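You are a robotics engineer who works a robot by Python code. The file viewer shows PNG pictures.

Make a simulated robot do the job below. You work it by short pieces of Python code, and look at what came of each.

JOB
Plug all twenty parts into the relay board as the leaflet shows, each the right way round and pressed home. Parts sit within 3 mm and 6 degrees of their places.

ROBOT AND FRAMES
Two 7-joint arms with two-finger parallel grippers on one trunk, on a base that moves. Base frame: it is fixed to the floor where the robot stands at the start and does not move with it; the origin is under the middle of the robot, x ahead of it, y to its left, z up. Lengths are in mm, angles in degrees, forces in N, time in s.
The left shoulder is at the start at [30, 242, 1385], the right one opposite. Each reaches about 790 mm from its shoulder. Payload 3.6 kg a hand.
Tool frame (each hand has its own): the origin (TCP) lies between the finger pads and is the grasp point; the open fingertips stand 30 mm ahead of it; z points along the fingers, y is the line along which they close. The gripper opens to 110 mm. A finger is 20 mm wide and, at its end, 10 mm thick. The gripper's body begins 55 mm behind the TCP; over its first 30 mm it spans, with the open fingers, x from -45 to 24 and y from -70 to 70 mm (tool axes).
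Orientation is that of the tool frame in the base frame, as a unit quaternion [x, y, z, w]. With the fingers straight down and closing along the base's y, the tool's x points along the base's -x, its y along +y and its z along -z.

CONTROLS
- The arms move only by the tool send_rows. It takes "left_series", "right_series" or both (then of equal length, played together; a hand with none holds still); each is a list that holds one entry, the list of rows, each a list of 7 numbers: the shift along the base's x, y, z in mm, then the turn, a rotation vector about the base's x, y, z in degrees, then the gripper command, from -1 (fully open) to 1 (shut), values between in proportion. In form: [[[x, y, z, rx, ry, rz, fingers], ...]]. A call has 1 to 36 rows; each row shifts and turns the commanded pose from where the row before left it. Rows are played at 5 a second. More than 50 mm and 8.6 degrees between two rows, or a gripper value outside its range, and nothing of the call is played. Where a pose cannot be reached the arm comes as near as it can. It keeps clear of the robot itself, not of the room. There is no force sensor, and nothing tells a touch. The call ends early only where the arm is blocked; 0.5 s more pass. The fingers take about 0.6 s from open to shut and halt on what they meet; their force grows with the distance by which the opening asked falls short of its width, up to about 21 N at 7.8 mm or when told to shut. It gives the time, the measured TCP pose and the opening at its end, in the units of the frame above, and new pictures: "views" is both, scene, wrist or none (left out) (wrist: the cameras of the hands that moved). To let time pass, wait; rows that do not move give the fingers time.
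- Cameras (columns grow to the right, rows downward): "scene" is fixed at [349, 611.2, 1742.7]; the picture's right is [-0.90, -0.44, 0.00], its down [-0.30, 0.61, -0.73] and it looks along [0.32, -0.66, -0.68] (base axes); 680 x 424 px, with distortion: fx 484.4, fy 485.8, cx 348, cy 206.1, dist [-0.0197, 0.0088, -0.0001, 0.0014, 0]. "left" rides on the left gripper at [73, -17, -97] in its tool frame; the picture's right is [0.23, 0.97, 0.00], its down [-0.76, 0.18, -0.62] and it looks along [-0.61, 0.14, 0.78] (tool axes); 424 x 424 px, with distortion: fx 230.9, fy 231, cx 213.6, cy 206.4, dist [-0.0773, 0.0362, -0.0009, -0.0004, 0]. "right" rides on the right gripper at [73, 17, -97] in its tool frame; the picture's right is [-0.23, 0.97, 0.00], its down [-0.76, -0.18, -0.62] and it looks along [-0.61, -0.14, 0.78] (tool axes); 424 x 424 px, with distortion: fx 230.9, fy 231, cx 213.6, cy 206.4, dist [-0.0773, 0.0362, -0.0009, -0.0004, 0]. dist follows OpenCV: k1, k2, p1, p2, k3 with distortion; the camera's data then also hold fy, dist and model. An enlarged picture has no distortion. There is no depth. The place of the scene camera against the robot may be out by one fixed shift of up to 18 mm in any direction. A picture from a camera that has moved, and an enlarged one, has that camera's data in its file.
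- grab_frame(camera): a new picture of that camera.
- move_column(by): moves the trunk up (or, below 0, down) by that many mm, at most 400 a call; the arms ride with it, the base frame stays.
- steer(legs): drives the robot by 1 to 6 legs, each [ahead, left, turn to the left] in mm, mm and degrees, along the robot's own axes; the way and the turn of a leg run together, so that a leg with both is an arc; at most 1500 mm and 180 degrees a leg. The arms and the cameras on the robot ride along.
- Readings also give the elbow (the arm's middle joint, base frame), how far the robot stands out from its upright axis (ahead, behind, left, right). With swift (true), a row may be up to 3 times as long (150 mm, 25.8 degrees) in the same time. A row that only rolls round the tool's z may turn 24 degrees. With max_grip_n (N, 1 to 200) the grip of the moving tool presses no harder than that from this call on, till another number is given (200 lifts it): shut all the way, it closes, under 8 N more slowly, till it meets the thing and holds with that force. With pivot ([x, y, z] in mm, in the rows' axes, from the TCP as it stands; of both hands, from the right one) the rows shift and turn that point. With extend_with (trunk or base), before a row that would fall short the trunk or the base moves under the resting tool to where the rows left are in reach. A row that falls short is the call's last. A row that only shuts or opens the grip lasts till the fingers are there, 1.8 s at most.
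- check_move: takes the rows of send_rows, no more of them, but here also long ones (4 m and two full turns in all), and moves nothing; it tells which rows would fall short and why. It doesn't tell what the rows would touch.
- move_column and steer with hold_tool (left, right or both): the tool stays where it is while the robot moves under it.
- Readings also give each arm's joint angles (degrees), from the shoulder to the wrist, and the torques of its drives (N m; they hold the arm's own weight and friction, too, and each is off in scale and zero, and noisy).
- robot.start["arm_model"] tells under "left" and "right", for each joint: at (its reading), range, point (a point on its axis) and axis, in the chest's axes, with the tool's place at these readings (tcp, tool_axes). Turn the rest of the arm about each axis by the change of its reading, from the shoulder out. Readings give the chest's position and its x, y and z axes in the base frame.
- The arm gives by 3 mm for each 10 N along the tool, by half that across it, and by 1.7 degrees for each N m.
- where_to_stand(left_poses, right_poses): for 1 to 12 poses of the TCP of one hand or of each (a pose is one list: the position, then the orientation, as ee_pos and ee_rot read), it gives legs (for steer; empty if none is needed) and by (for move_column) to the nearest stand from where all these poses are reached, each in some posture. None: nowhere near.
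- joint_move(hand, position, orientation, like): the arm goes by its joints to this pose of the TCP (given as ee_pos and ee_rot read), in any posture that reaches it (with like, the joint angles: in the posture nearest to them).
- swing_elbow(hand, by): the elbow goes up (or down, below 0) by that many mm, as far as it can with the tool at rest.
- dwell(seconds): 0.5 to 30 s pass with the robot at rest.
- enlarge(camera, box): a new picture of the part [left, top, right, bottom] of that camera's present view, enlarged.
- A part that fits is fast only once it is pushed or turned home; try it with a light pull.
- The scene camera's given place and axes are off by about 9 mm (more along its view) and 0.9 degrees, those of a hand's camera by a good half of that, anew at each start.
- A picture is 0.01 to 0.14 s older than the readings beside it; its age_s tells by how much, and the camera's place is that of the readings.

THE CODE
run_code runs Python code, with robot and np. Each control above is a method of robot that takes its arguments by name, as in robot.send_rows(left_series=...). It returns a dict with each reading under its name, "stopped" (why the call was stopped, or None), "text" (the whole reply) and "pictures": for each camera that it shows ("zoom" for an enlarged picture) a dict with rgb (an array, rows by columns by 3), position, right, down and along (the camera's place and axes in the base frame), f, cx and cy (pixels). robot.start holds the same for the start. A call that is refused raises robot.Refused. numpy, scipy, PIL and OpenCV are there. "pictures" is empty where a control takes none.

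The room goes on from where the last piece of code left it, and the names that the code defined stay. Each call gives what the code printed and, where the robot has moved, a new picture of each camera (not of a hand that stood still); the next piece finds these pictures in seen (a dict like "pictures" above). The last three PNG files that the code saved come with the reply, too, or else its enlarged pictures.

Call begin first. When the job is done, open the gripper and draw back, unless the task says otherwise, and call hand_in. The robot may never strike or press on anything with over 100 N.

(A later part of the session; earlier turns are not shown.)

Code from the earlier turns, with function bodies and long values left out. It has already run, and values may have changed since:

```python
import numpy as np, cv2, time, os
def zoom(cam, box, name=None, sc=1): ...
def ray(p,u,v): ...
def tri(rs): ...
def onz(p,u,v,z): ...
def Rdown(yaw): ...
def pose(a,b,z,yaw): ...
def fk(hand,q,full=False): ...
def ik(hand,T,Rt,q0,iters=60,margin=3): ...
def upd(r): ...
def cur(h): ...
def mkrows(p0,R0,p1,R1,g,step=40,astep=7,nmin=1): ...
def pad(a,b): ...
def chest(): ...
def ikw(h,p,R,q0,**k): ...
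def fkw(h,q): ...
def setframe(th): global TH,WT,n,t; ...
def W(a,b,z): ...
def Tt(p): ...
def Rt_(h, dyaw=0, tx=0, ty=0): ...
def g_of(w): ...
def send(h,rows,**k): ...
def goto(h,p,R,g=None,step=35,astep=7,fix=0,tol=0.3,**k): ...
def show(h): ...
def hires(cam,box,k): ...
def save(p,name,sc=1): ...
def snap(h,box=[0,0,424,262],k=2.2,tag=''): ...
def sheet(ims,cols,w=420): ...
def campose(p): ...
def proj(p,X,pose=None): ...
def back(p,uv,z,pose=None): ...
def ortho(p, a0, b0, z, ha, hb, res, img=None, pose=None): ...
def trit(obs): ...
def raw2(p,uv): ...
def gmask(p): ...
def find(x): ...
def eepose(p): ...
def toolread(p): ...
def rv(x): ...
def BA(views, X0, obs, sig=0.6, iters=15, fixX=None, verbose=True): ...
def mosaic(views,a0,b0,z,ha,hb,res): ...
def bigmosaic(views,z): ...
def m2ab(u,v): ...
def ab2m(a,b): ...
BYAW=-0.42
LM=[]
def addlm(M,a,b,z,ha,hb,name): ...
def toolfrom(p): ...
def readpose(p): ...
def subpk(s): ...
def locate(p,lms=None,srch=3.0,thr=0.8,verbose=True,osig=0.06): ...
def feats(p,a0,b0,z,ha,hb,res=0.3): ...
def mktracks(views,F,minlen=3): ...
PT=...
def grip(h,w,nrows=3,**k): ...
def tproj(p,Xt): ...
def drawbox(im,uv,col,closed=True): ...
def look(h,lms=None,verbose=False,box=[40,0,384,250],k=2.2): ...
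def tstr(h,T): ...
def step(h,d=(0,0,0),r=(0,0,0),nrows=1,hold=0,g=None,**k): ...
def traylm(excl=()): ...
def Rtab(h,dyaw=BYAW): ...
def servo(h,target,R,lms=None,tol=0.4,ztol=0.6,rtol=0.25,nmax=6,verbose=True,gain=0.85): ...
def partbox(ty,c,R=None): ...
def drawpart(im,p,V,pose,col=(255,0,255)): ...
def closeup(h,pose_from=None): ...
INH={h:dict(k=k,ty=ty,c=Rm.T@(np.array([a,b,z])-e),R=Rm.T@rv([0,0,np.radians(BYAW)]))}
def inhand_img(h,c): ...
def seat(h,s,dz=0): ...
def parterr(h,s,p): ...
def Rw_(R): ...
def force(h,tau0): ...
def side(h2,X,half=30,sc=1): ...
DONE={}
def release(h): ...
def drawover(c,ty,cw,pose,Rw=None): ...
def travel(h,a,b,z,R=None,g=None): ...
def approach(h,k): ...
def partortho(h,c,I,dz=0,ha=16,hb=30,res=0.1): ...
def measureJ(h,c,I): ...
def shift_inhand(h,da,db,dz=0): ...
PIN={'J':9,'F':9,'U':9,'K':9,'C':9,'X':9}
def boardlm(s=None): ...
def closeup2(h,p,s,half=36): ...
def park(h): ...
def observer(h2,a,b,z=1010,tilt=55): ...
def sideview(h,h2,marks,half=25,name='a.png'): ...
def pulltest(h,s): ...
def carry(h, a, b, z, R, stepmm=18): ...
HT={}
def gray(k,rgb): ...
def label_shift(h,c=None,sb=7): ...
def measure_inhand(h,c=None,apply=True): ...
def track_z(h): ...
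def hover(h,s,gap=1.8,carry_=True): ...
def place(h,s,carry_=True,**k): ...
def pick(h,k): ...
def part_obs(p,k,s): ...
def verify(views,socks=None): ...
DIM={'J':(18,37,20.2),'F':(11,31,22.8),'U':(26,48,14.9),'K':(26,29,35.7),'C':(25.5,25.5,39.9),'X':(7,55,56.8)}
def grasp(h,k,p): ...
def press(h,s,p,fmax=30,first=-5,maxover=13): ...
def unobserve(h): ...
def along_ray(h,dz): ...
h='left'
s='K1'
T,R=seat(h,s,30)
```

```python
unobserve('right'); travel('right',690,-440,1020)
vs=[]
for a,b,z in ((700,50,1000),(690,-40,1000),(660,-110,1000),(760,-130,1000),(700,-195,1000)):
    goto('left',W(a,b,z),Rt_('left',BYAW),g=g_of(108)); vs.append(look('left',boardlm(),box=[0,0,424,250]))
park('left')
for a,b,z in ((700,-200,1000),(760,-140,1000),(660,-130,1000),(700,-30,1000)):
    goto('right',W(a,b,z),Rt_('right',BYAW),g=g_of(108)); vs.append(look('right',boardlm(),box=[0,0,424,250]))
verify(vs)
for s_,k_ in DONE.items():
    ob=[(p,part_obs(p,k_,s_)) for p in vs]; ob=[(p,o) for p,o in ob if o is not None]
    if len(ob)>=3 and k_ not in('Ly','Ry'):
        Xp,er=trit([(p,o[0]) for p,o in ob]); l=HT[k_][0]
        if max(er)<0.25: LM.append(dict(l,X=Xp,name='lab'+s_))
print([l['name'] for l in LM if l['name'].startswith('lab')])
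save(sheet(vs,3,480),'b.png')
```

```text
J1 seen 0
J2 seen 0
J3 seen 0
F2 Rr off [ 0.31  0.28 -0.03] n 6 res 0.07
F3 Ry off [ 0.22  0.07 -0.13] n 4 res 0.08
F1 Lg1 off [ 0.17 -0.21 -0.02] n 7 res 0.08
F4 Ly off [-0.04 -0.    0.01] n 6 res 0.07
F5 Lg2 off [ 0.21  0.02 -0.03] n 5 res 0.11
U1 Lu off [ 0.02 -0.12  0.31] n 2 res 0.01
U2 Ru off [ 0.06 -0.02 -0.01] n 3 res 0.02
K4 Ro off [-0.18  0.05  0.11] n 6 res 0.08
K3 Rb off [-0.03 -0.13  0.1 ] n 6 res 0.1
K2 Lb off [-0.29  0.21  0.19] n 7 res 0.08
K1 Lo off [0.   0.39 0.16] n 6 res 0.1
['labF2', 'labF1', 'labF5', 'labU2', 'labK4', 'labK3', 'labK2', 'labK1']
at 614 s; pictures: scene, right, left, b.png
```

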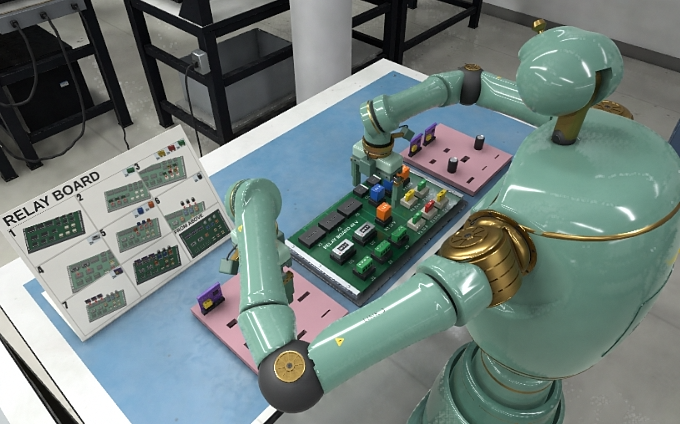

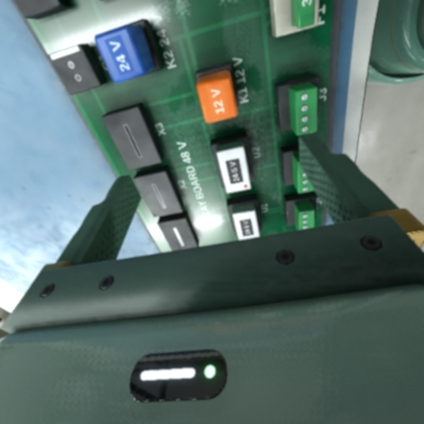

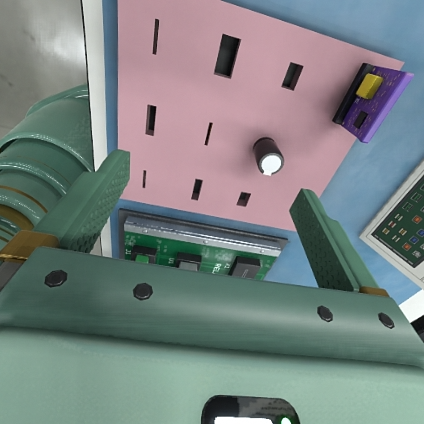

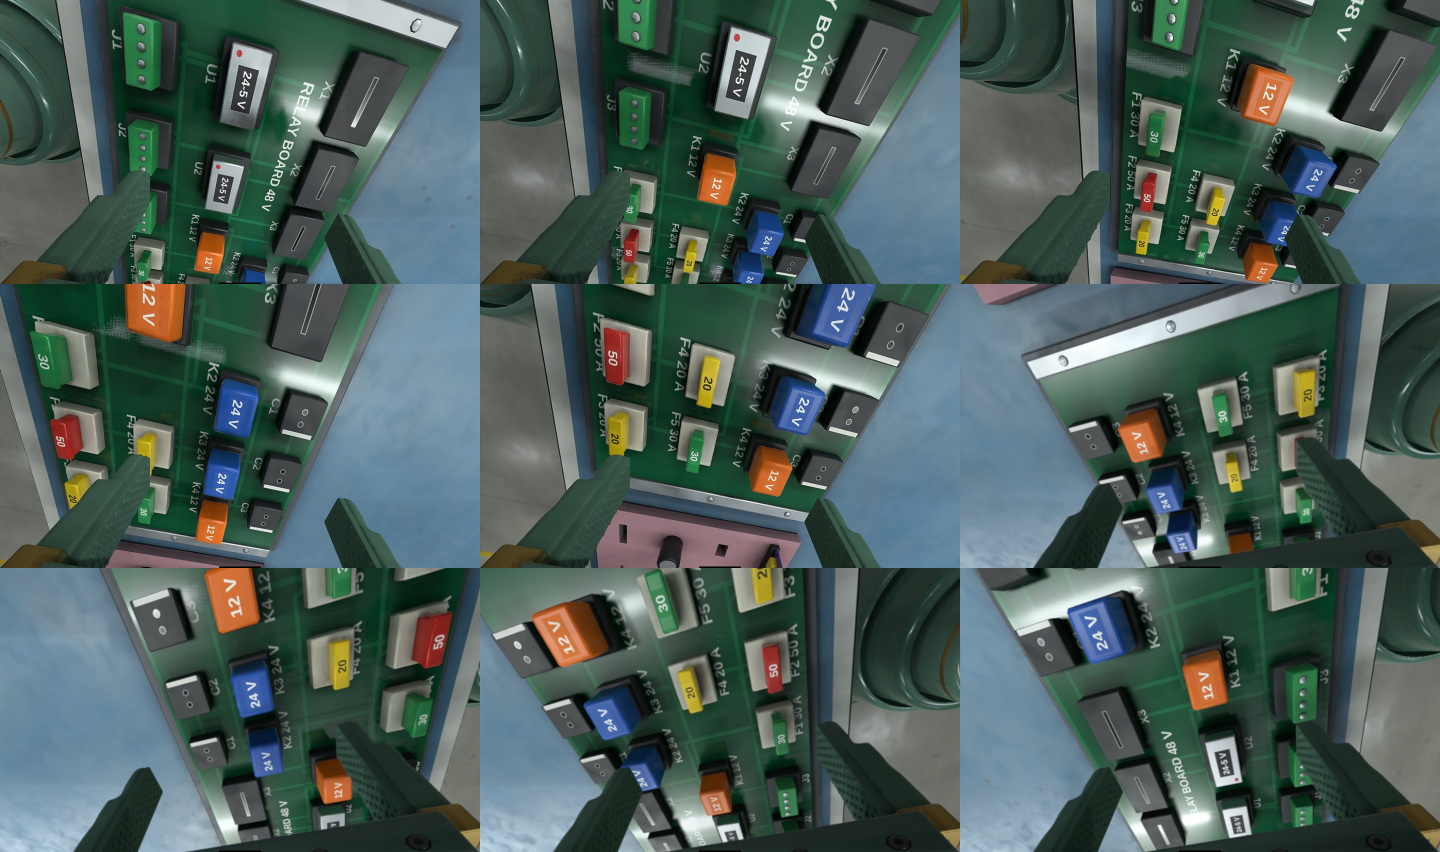

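```python
ZSAFE=1005
pick('right','Rc1')
def showtop(h,c=None,name='b.png'):
    I=INH[h]; o=partortho(h,c or closeup(h),I,ha=20,hb=36); wa,wb,_=DIM[I['ty']]
    if I['ty']=='C':
        cv2.circle(o,(360,200),97,(255,0,255),1); cv2.circle(o,(360,200),127,(255,0,255),1); o[200,::6]=(255,0,255)
    else: cv2.rectangle(o,(360-int(wb*5),200-int(wa*5)),(360+int(wb*5),200+int(wa*5)),(255,0,255),1)
    save(o,name,1.5)
showtop('right')
```

```text
servo 0 err [ 1.6  -0.75 -2.15] rot [-0.05 -0.21 -0.17] nlm 1
  servo 1 err [-0.46  0.02 -0.89] rot [-0.06 -0.16 -0.12] nlm 1
  servo 0 err [-0.42 -0.62  0.11] rot [-0.01 -0.1  -0.09] nlm 1
  servo 1 err [-0.03 -0.09 -0.41] rot [-0.02 -0.09 -0.11] nlm 1
locate: no landmarks
width 25.4 in hand [1.25 0.69 9.02] z before closing 8.41
width 25.4
in-hand shift (tool) [-1.17 -0.03  0.  ] score 0.84
  c [ 0.09 -0.03  8.78]
at 624 s; pictures: scene, right, a.png, b.png
```

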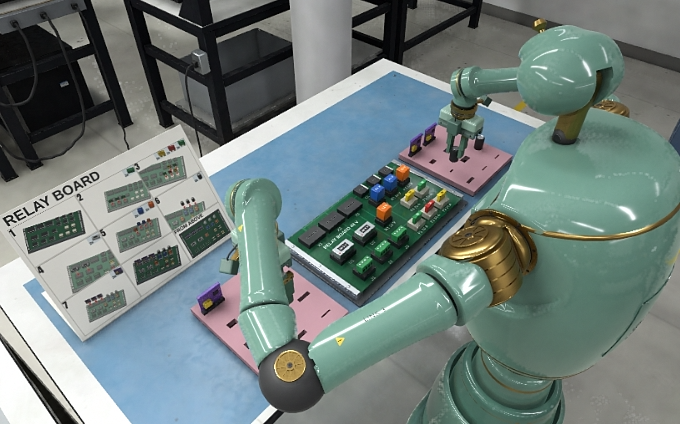

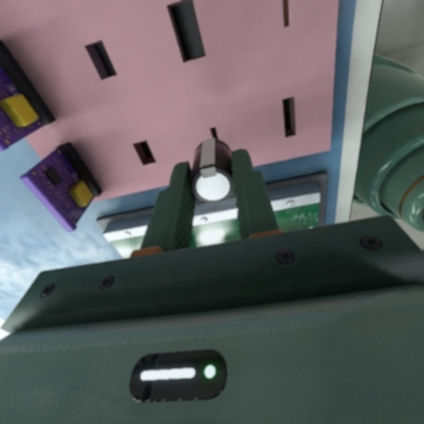

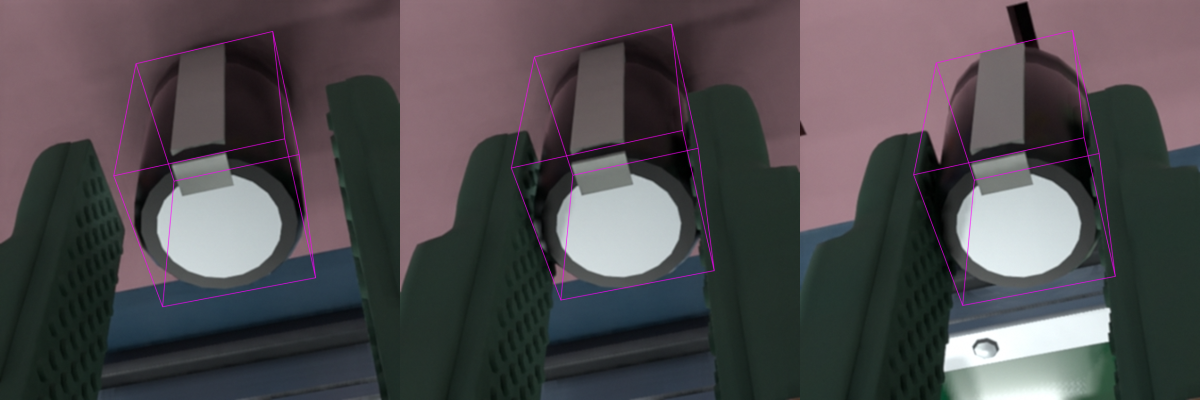

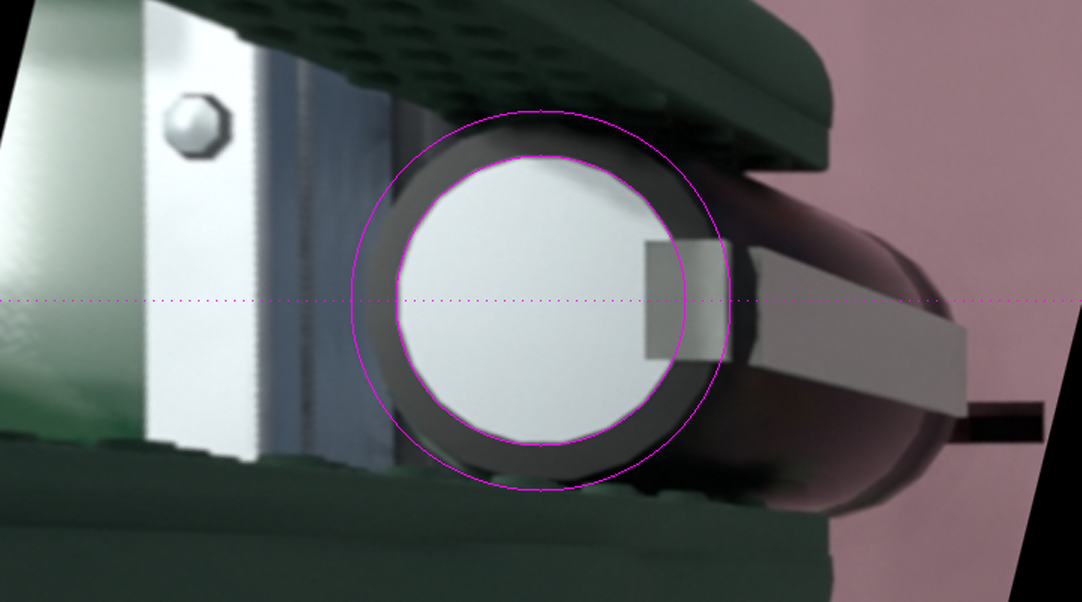

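```python
h='right';s='C3'
T,R=seat(h,s,28); carry(h,*T,Rw_(R))
observer('left',800,0)
sideview('right','left',[(0,5),(0,-5)],half=30,name='b.png')
```

```text
carried to [ 670.   -357.68 1004.8 ] slip 0.05 w 25.4
  carried to [ 801.49 -210.12 1004.3 ] slip 0.21 w 25.4
  carried to [ 800.41 -211.86  958.1 ] slip 0.09 w 25.4
locate: 6/6 lm, res 0.05 mm, shift [-0.73  0.48  0.27] rot [-0.03 -0.06  0.05] sd [0.15 0.16 0.14]
locate: 12/12 lm, res 0.03 mm, shift [-0.76 -1.04 -0.33] rot [ 0.02 -0.04  0.04] sd [0.1  0.07 0.11]
at 634 s; pictures: scene, right, left, b.png
```

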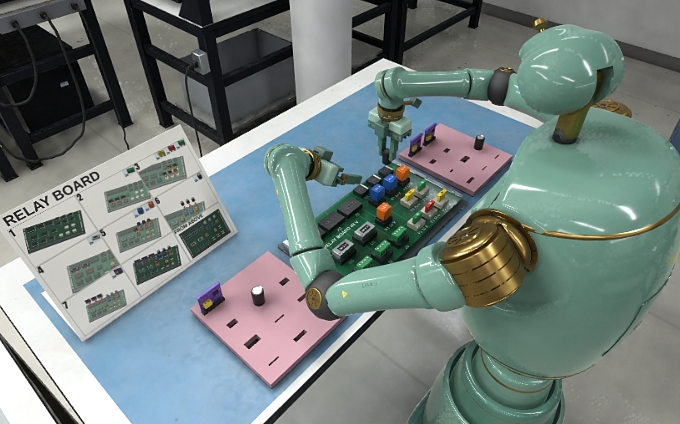

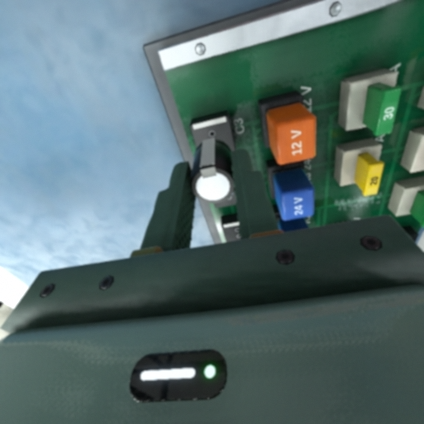

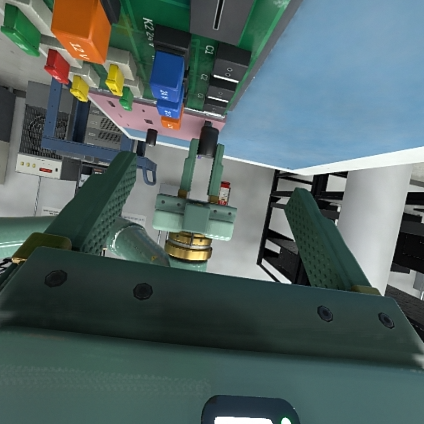

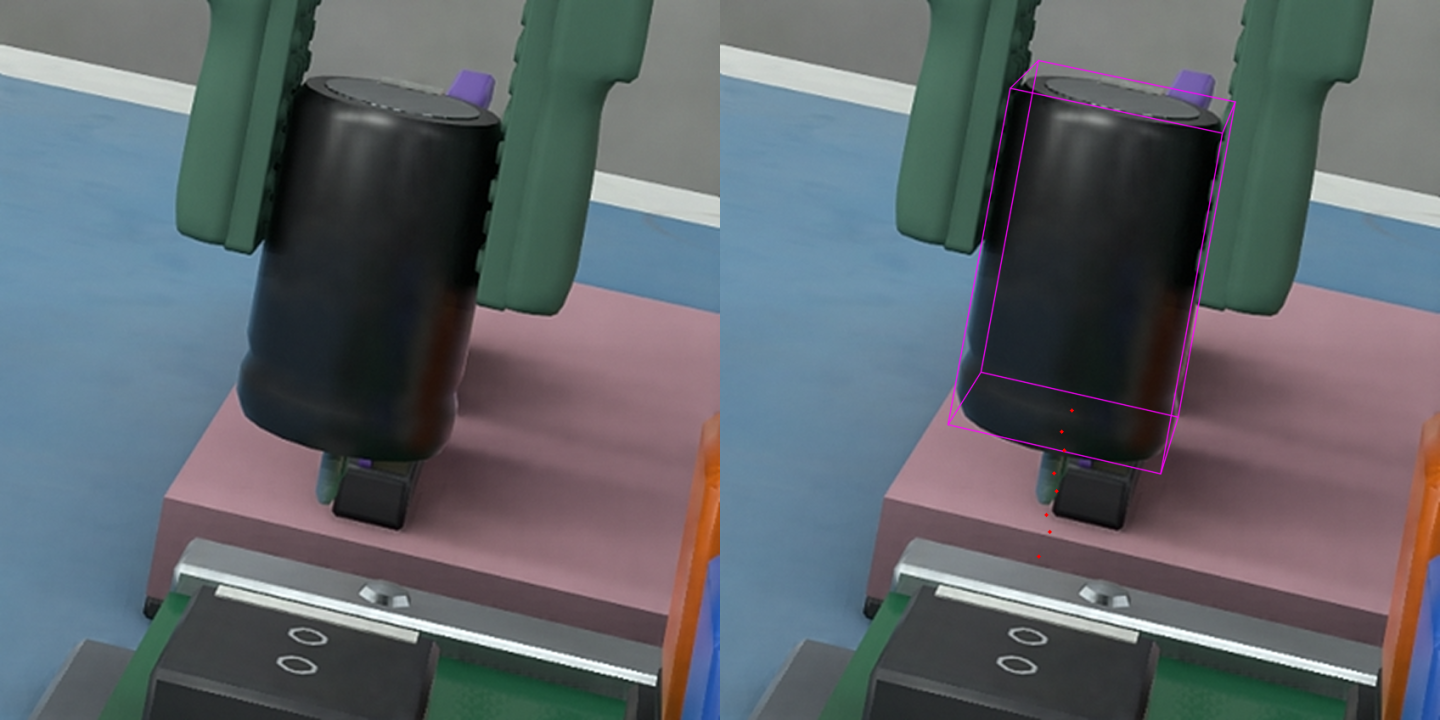

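```python
PIN['C']=8.5
along_ray('right',0.3); shift_inhand('right',0.25,0)
step('right',(0,0,-9),nrows=2,hold=1)
place('right','C3',carry_=False)
```

```text
servo 0 err [ 0.33 -0.48  0.9 ] rot [-0.03 -0.02  0.17] nlm 6
  servo 0 err [-0.9   0.31 -0.82] rot [-0.13  0.03  0.2 ] nlm 5
  servo 1 err [-0.09  0.1  -0.1 ] rot [-0.14 -0.02  0.16] nlm 5
hover [ 0.08  0.02 10.4 ] [ 0.14  0.02 -0.16]
  over 1.4 part [ 0.08 -0.12  6.79] rot [ 0.16  0.07 -0.1 ] nlm 5 F [-1.39 -1.55  3.52] tip 25.8
  over 3.5 part [ 0.06 -0.03  5.93] rot [ 0.1   0.02 -0.1 ] nlm 5 F [-0.81 -2.16  6.43] tip 24.9
  over 5.0 part [0.03 0.02 4.39] rot [ 0.16 -0.17 -0.04] nlm 4 F [-0.56 -0.12  9.47] tip 23.4
  over 4.9 part [ 0.06 -0.21  1.26] rot [ 0.2  -0.13 -0.11] nlm 4 F [-1.8  -1.15  9.7 ] tip 20.2
  over 6.2 part [ 0.05 -0.19  0.06] rot [ 0.12 -0.17 -0.06] nlm 4 F [-0.39 -0.87 10.14] tip 19.0
  over 8.1 part [ 0.14 -0.22  0.01] rot [ 0.02 -0.07 -0.1 ] nlm 4 F [-2.74 -2.11 15.24] tip 19.0
  pull: part [ 0.15 -0.12  0.01] rot [0.03 0.34 0.01] F [-3.11 -1.51 -5.68]
placed C3
at 645 s; pictures: scene, right, b.png
```

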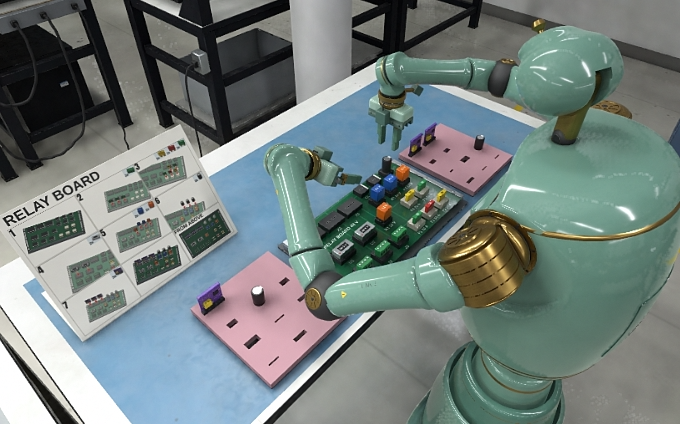

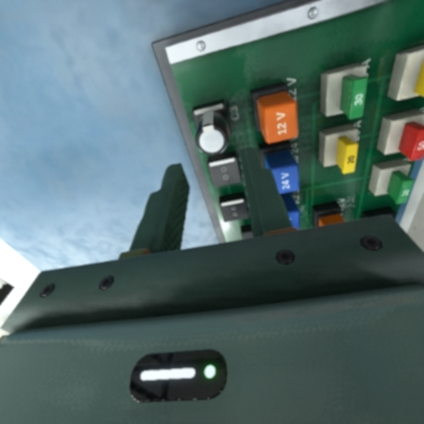

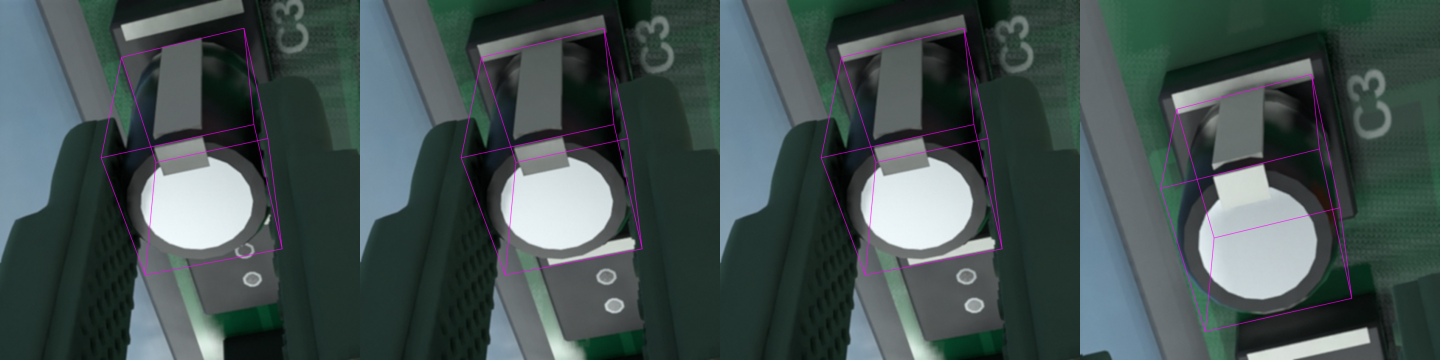

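```python
pick('right','Rc2'); showtop('right',name='c.png')
h='right';s='C2'
T,R=seat(h,s,26); carry(h,*T,Rw_(R))
sideview('right','left',[(0,5),(0,-5)],half=33,name='b.png')
```

```text
servo 0 err [ 0.41  0.86 -1.83] rot [ 0.05 -0.    0.01] nlm 1
  servo 1 err [ 0.4   0.92 -2.12] rot [0.04 0.1  0.02] nlm 1
  servo 2 err [0.07 0.2  0.55] rot [-0.02  0.12 -0.01] nlm 1
  servo 0 err [ 0.26  1.31 -1.13] rot [ 0.02  0.06 -0.  ] nlm 1
  servo 1 err [-0.33 -0.5  -0.63] rot [ 0.03  0.09 -0.01] nlm 1
  servo 2 err [ 0.4  -0.89  0.06] rot [-0.01  0.1   0.01] nlm 0
  servo 3 err [ 0.24  1.18 -0.74] rot [ 0.02  0.11 -0.  ] nlm 1
  servo 4 err [ 0.03  0.17 -0.42] rot [-0.03  0.12 -0.02] nlm 1
locate: no landmarks
width 25.5 in hand [0.41 1.42 8.59] z before closing 8.42
width 25.5
in-hand shift (tool) [-0.4  -0.12 -0.  ] score 0.84
  c [ 0.01 -0.12  8.52]
  carried to [ 669.08 -504.52 1007.  ] slip 0.02 w 25.5
  carried to [ 801.13 -156.59 1002.6 ] slip -0.03 w 25.5
  carried to [ 801.43 -155.78  955.8 ] slip -0.0 w 25.5
locate: 9/9 lm, res 0.04 mm, shift [-0.57 -0.73  0.02] rot [-0.04 -0.02 -0.06] sd [0.1  0.09 0.11]
locate: 12/12 lm, res 0.03 mm, shift [-0.7  -0.69 -0.35] rot [-0.02 -0.05  0.01] sd [0.1  0.07 0.11]
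at 666 s; pictures: scene, right, a.png, c.png, b.png
```

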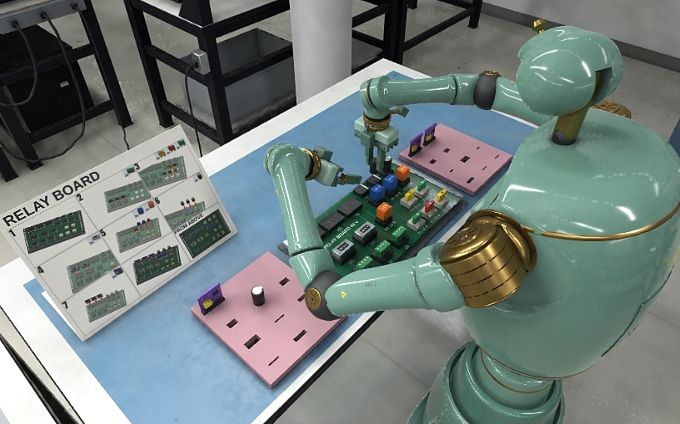

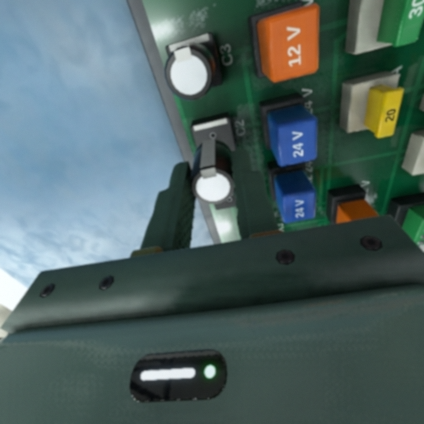

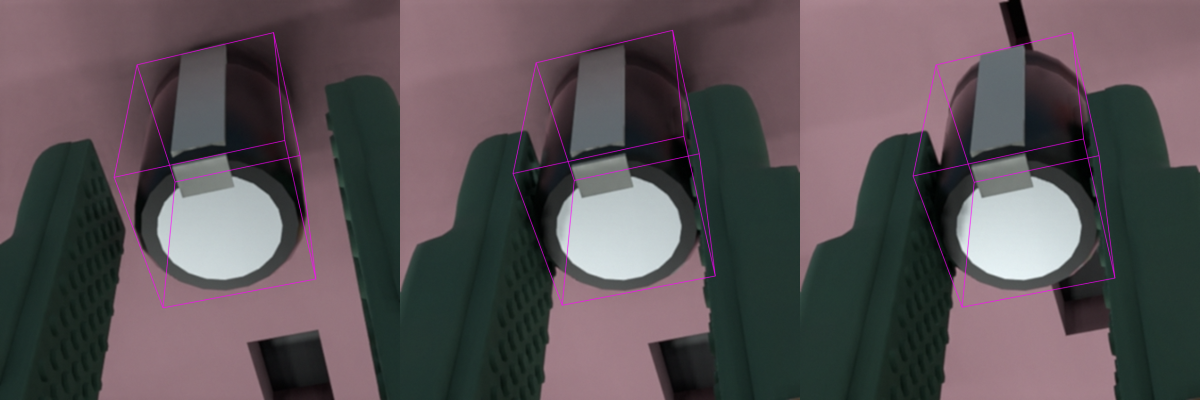

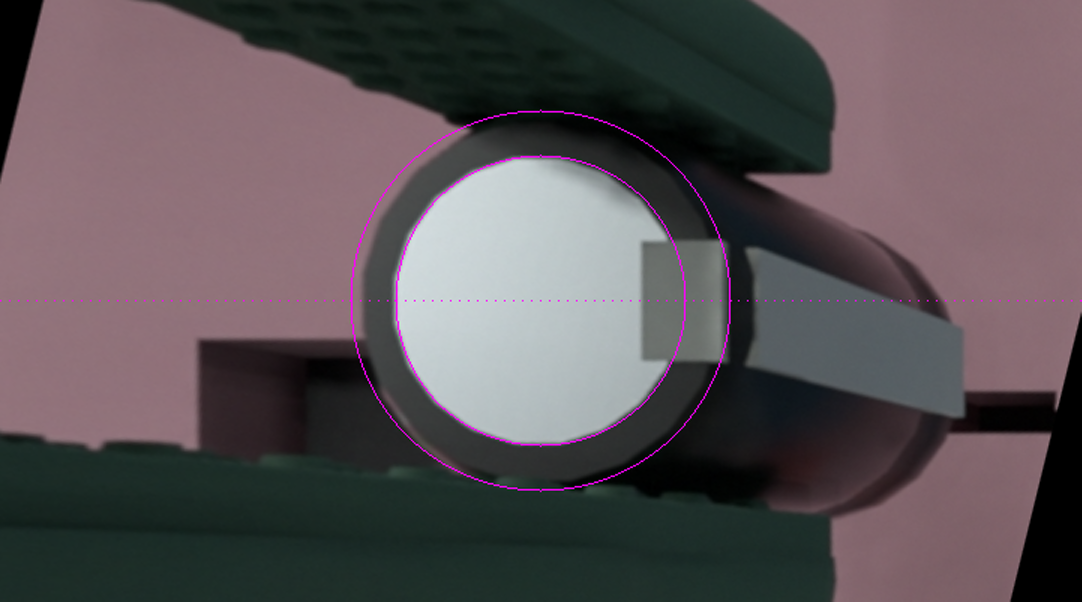

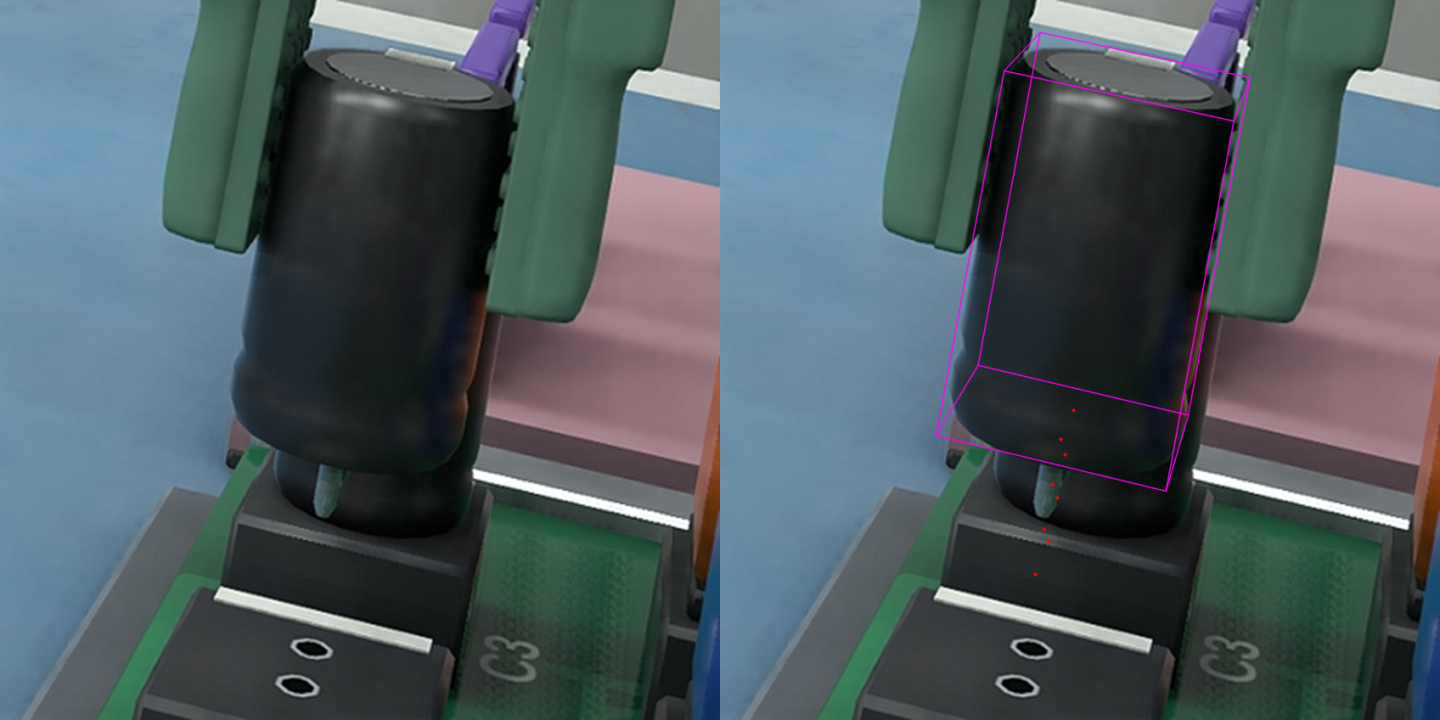

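```python
along_ray('right',0.25); shift_inhand('right',0.2,0.1)
step('right',(0,0,-7),nrows=2,hold=1)
place('right','C2',carry_=False)
```

```text
servo 0 err [-0.64  0.18 -0.64] rot [ 0.25  0.08 -0.11] nlm 7
  servo 0 err [ 0.56 -0.21 -0.49] rot [ 0.28  0.07 -0.12] nlm 7
  servo 1 err [-0.13  0.29  0.15] rot [-0.11 -0.28 -0.07] nlm 7
hover [-0.1  -0.19 10.15] [0.11 0.28 0.07]
  over 1.3 part [-0.01  0.14  6.44] rot [0.18 0.18 0.06] nlm 6 F [6.04 4.13 0.74] tip 25.1
  over 2.9 part [0.02 0.09 5.07] rot [0.14 0.24 0.07] nlm 6 F [-0.64 -0.59  7.11] tip 23.7
  over 4.8 part [-0.01  0.09  3.91] rot [0.16 0.1  0.12] nlm 6 F [-0.29  1.03  8.96] tip 22.6
  over 3.7 part [ 0.04  0.08 -0.14] rot [0.11 0.3  0.09] nlm 6 F [0.45 0.64 7.17] tip 18.5
  over 5.7 part [ 0.04  0.09 -0.19] rot [0.06 0.22 0.1 ] nlm 6 F [-2.21 -1.35 11.84] tip 18.5
  over 7.6 part [ 0.07  0.12 -0.22] rot [0.08 0.1  0.14] nlm 6 F [ 2.85  1.56 15.48] tip 18.4
  pull: part [ 0.12  0.13 -0.21] rot [0.16 0.4  0.09] F [ 1.76  3.3  -7.7 ]
placed C2
at 676 s; pictures: scene, right, b.png
```

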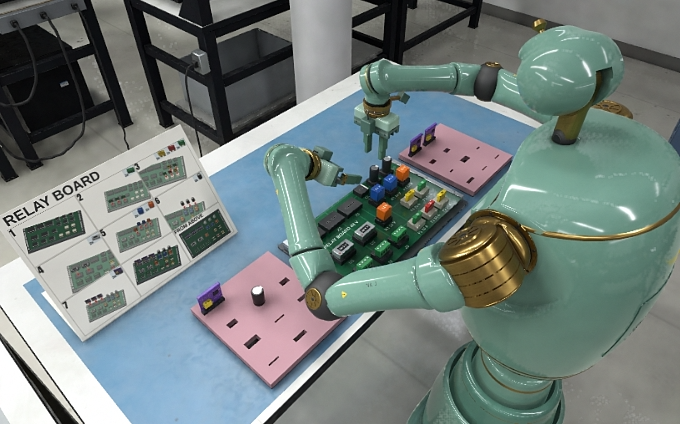

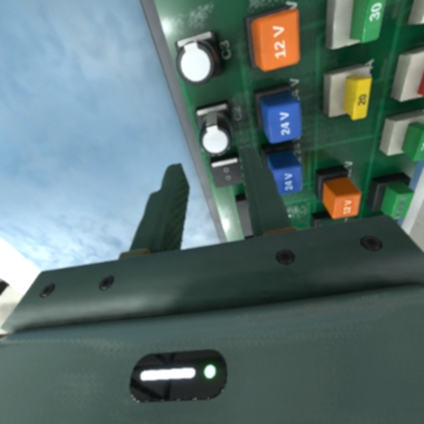

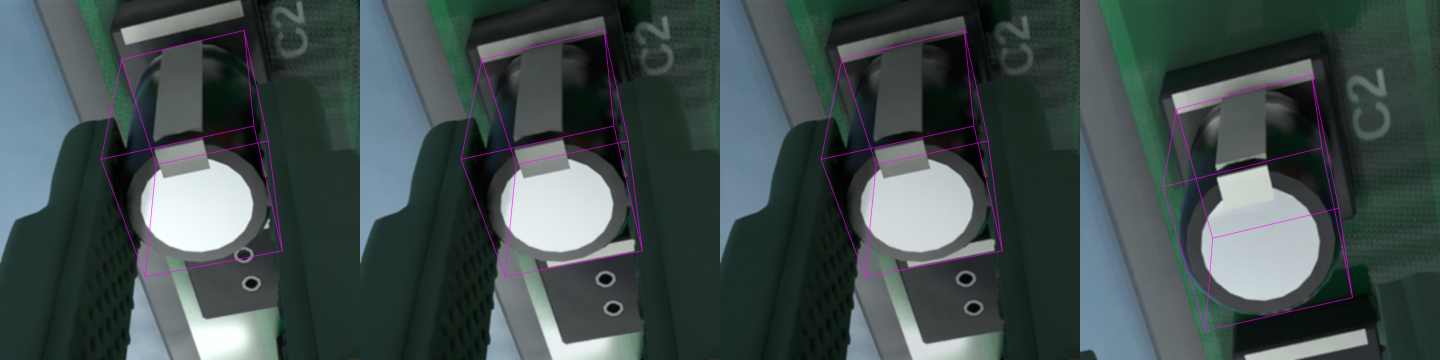

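```python
travel('right',760,-380,1020)
unobserve('left')
pick('left','Lc'); showtop('left',name='c.png')
h='left';s='C1'
T,R=seat(h,s,50); carry(h,*T,Rw_(R))
observer('right',780,-290,z=1020)
sideview('left','right',[(0,5),(0,-5)],half=32,name='b.png')
```

```text
servo 0 err [-2.73  0.27 -0.58] rot [ 0.2  -0.02  0.02] nlm 0
  servo 1 err [-0.16  0.87  0.5 ] rot [ 0.2  -0.07  0.11] nlm 0
  servo 2 err [-0.28 -0.21 -0.84] rot [ 0.18 -0.05  0.06] nlm 0
  servo 0 err [-0.51 -1.29 -0.65] rot [ 0.22 -0.01  0.11] nlm 0
  servo 1 err [-0.09  0.68  0.45] rot [-0.46  0.04 -0.02] nlm 0
  servo 2 err [0.33 0.27 0.58] rot [-0.03 -0.08 -0.3 ] nlm 0
locate: no landmarks
width 25.5 in hand [ 0.63 -0.03  7.93] z before closing 7.42
width 25.5
in-hand shift (tool) [ 0.32 -0.08  0.  ] score 0.76
  c [ 0.95 -0.08  7.73]
  carried to [ 741.08  317.11 1003.9 ] slip -0.02 w 25.5
  carried to [ 800.92 -101.36 1003.3 ] slip 0.01 w 25.5
  carried to [ 802.51 -103.42  979.1 ] slip 0.01 w 25.5
locate: 10/10 lm, res 0.03 mm, shift [-0.98  0.57 -0.52] rot [ 0.05 -0.05 -0.01] sd [0.13 0.12 0.11]
locate: 7/8 lm, res 0.04 mm, shift [-0.02  1.09 -0.43] rot [ 0.04 -0.03 -0.03] sd [0.14 0.1  0.14]
at 704 s; pictures: scene, right, left, a.png, c.png, b.png
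```

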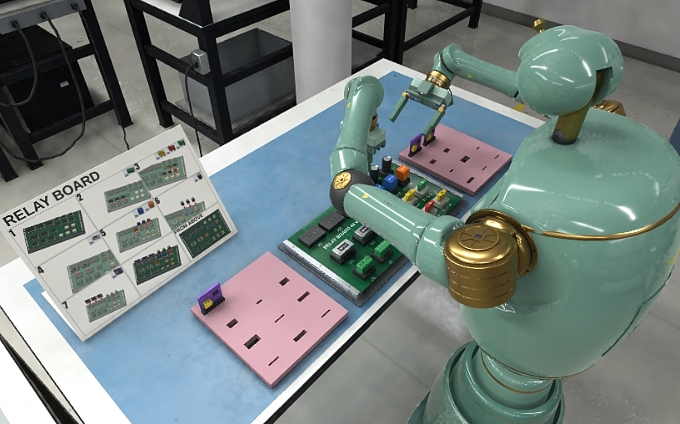

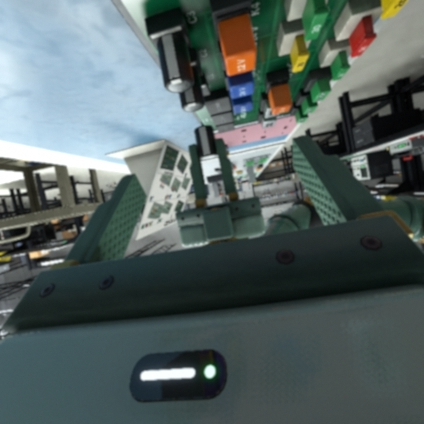

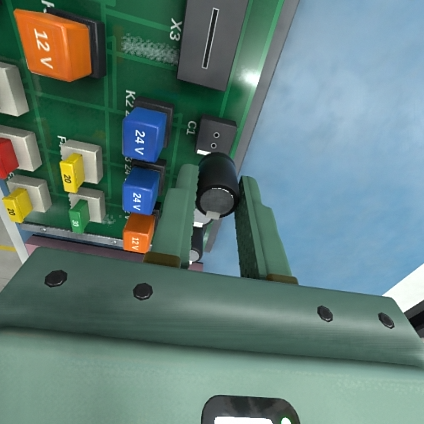

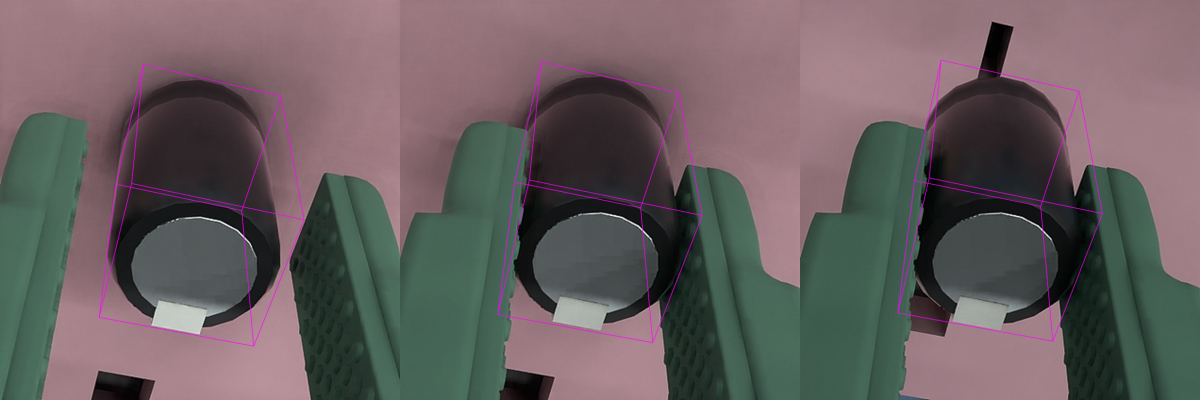

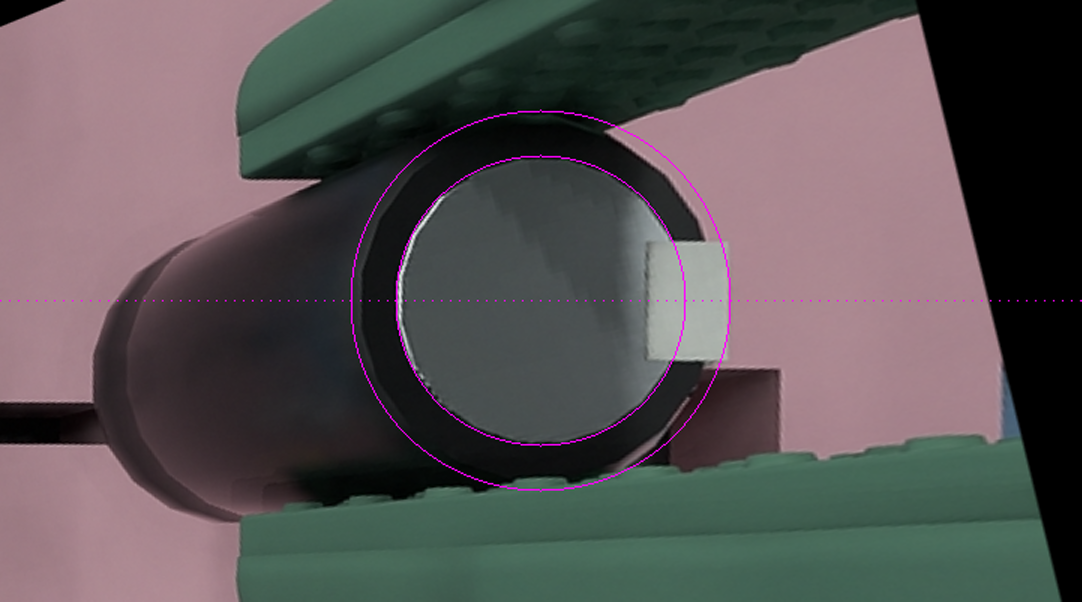

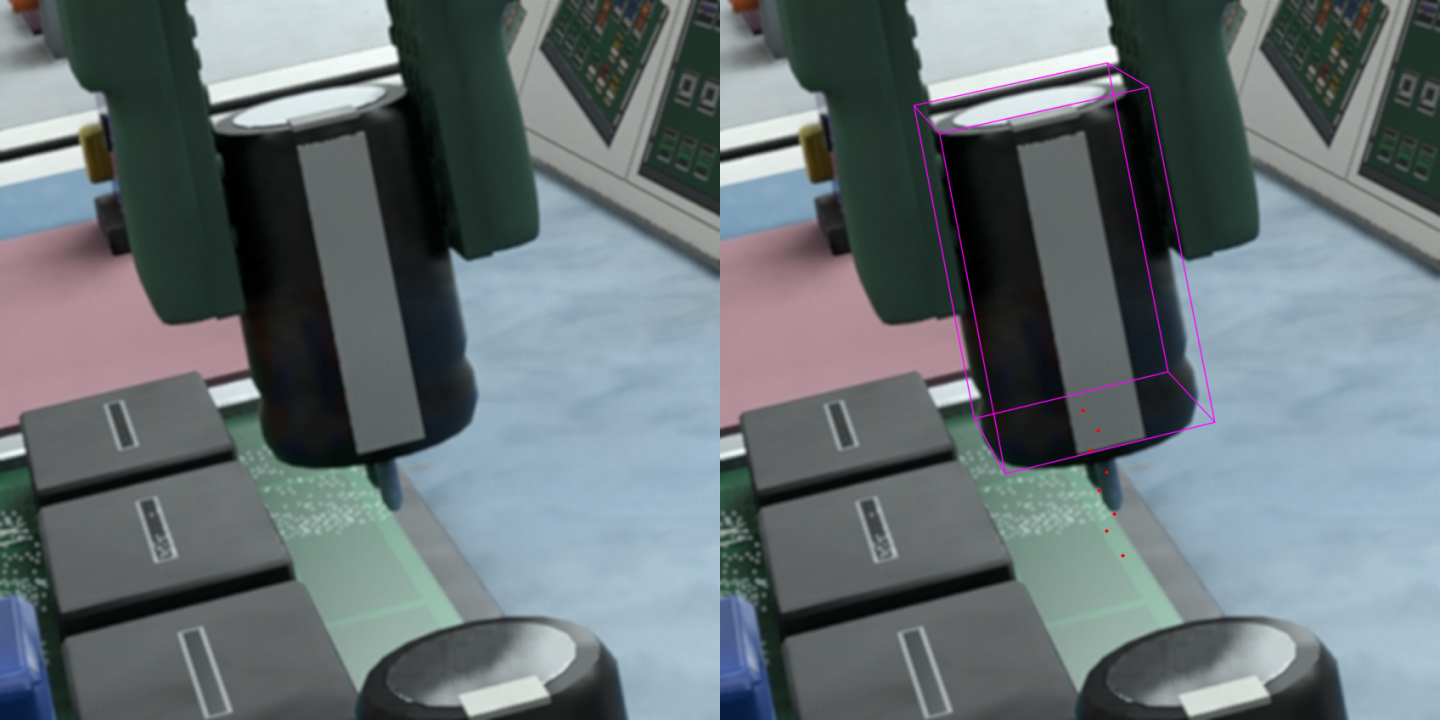

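```python
along_ray('left',1.0); print(INH['left']['c'])
step('left',(0,0,-29),nrows=4,hold=1)
place('left','C1',carry_=False)
```

```text
[0.22 0.11 8.73]
  servo 0 err [-1.46  0.23 -1.16] rot [ 0.24 -0.1  -0.2 ] nlm 8
  servo 1 err [-0.24  0.03 -0.63] rot [-0.32  0.02  0.14] nlm 7
  servo 0 err [ 0.65  0.55 -1.13] rot [-0.29 -0.01  0.11] nlm 7
  servo 1 err [ 0.19  0.29 -0.89] rot [-0.28  0.    0.1 ] nlm 7
  servo 2 err [-0.18 -0.7  -0.85] rot [ 0.42 -0.07  0.09] nlm 7
  servo 3 err [-0.06  0.42  0.1 ] rot [-0.08 -0.18  0.11] nlm 7
  servo 4 err [0.06 0.42 0.3 ] rot [-0.09 -0.19  0.1 ] nlm 7
  servo 5 err [-0.74 -0.44 -0.29] rot [-0.07 -0.17  0.11] nlm 7
  servo 6 err [ 0.38  0.01 -0.03] rot [ 0.29  0.08 -0.41] nlm 7
  servo 7 err [ 0.22 -0.18  0.39] rot [-0.12  0.46  0.11] nlm 7
  servo 8 err [ 0.02 -0.59  0.16] rot [-0.1  -0.26  0.1 ] nlm 7
hover [-0.24  0.68 10.14] [ 0.1   0.26 -0.1 ]
  over 1.6 part [-0.03  0.3   6.74] rot [ 0.07  0.17 -0.12] nlm 7 F [ 4.98 -4.82  0.73] tip 25.4
  over 3.7 part [-0.    0.19  5.85] rot [ 0.12  0.26 -0.03] nlm 6 F [ 2.74 -1.42  5.79] tip 24.5
  over 5.0 part [ 0.01 -0.09  4.12] rot [ 0.1   0.27 -0.  ] nlm 5 F [-0.95  0.87  9.51] tip 22.7
  over 4.0 part [ 0.   -0.12  0.15] rot [ 0.14  0.37 -0.02] nlm 5 F [0.42 0.48 7.81] tip 18.8
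  over 5.9 part [-0.03 -0.1   0.04] rot [-0.02  0.09 -0.04] nlm 5 F [-2.03  2.41 12.11] tip 18.7
  over 7.9 part [ 0.01 -0.11  0.02] rot [-0.02  0.06 -0.02] nlm 5 F [-2.29  3.04 16.42] tip 18.7
  pull: part [ 0.   -0.1  -0.01] rot [-0.12  0.22  0.03] F [  8.4   -8.3  -10.36]
placed C1
at 721 s; pictures: scene, left, b.png
```

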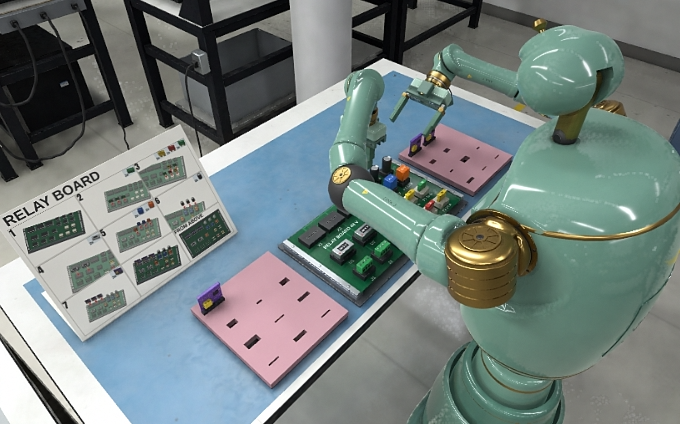

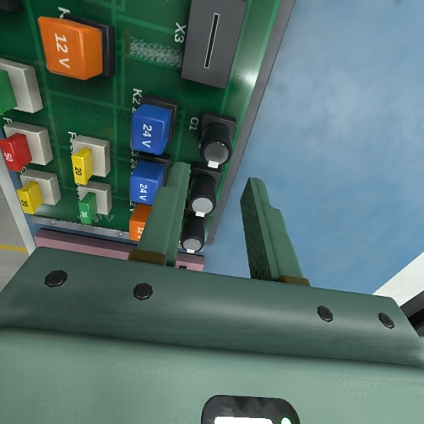

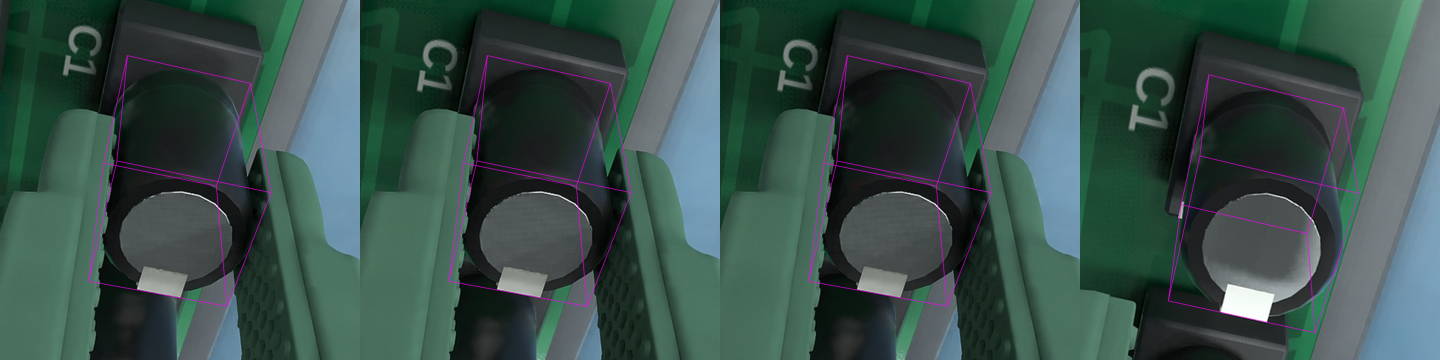

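```python
ZSAFE=1010
unobserve('right'); travel('right',700,-420,1030)
h='left'; ty,a,b,z=PT['Lx']
travel(h,a-25,b-10,1000,g=g_of(100)); goto(h,W(a-25,b-10,985),Rt_(h,BYAW))
pe=snap(h,[150,60,330,200],4); pe['pose']=readpose(pe)
goto(h,W(740,b,990),Rt_(h,80)); goto(h,W(730,b,965),Rt_(h,80))
pf=snap(h,[140,120,330,262],4); pf['pose']=readpose(pf)
im1=pe['rgb'].copy(); drawpart(im1,pe,partbox('X',np.array([a,b,z])),pe['pose']); im2=pf['rgb'].copy(); drawpart(im2,pf,partbox('X',np.array([a,b,z])),pf['pose'])
save(im1,'a.png',1.5); save(im2[::-1,::-1],'b.png',1.5)
```

```text
at 733 s; pictures: scene, right, left, a.png, b.png
```

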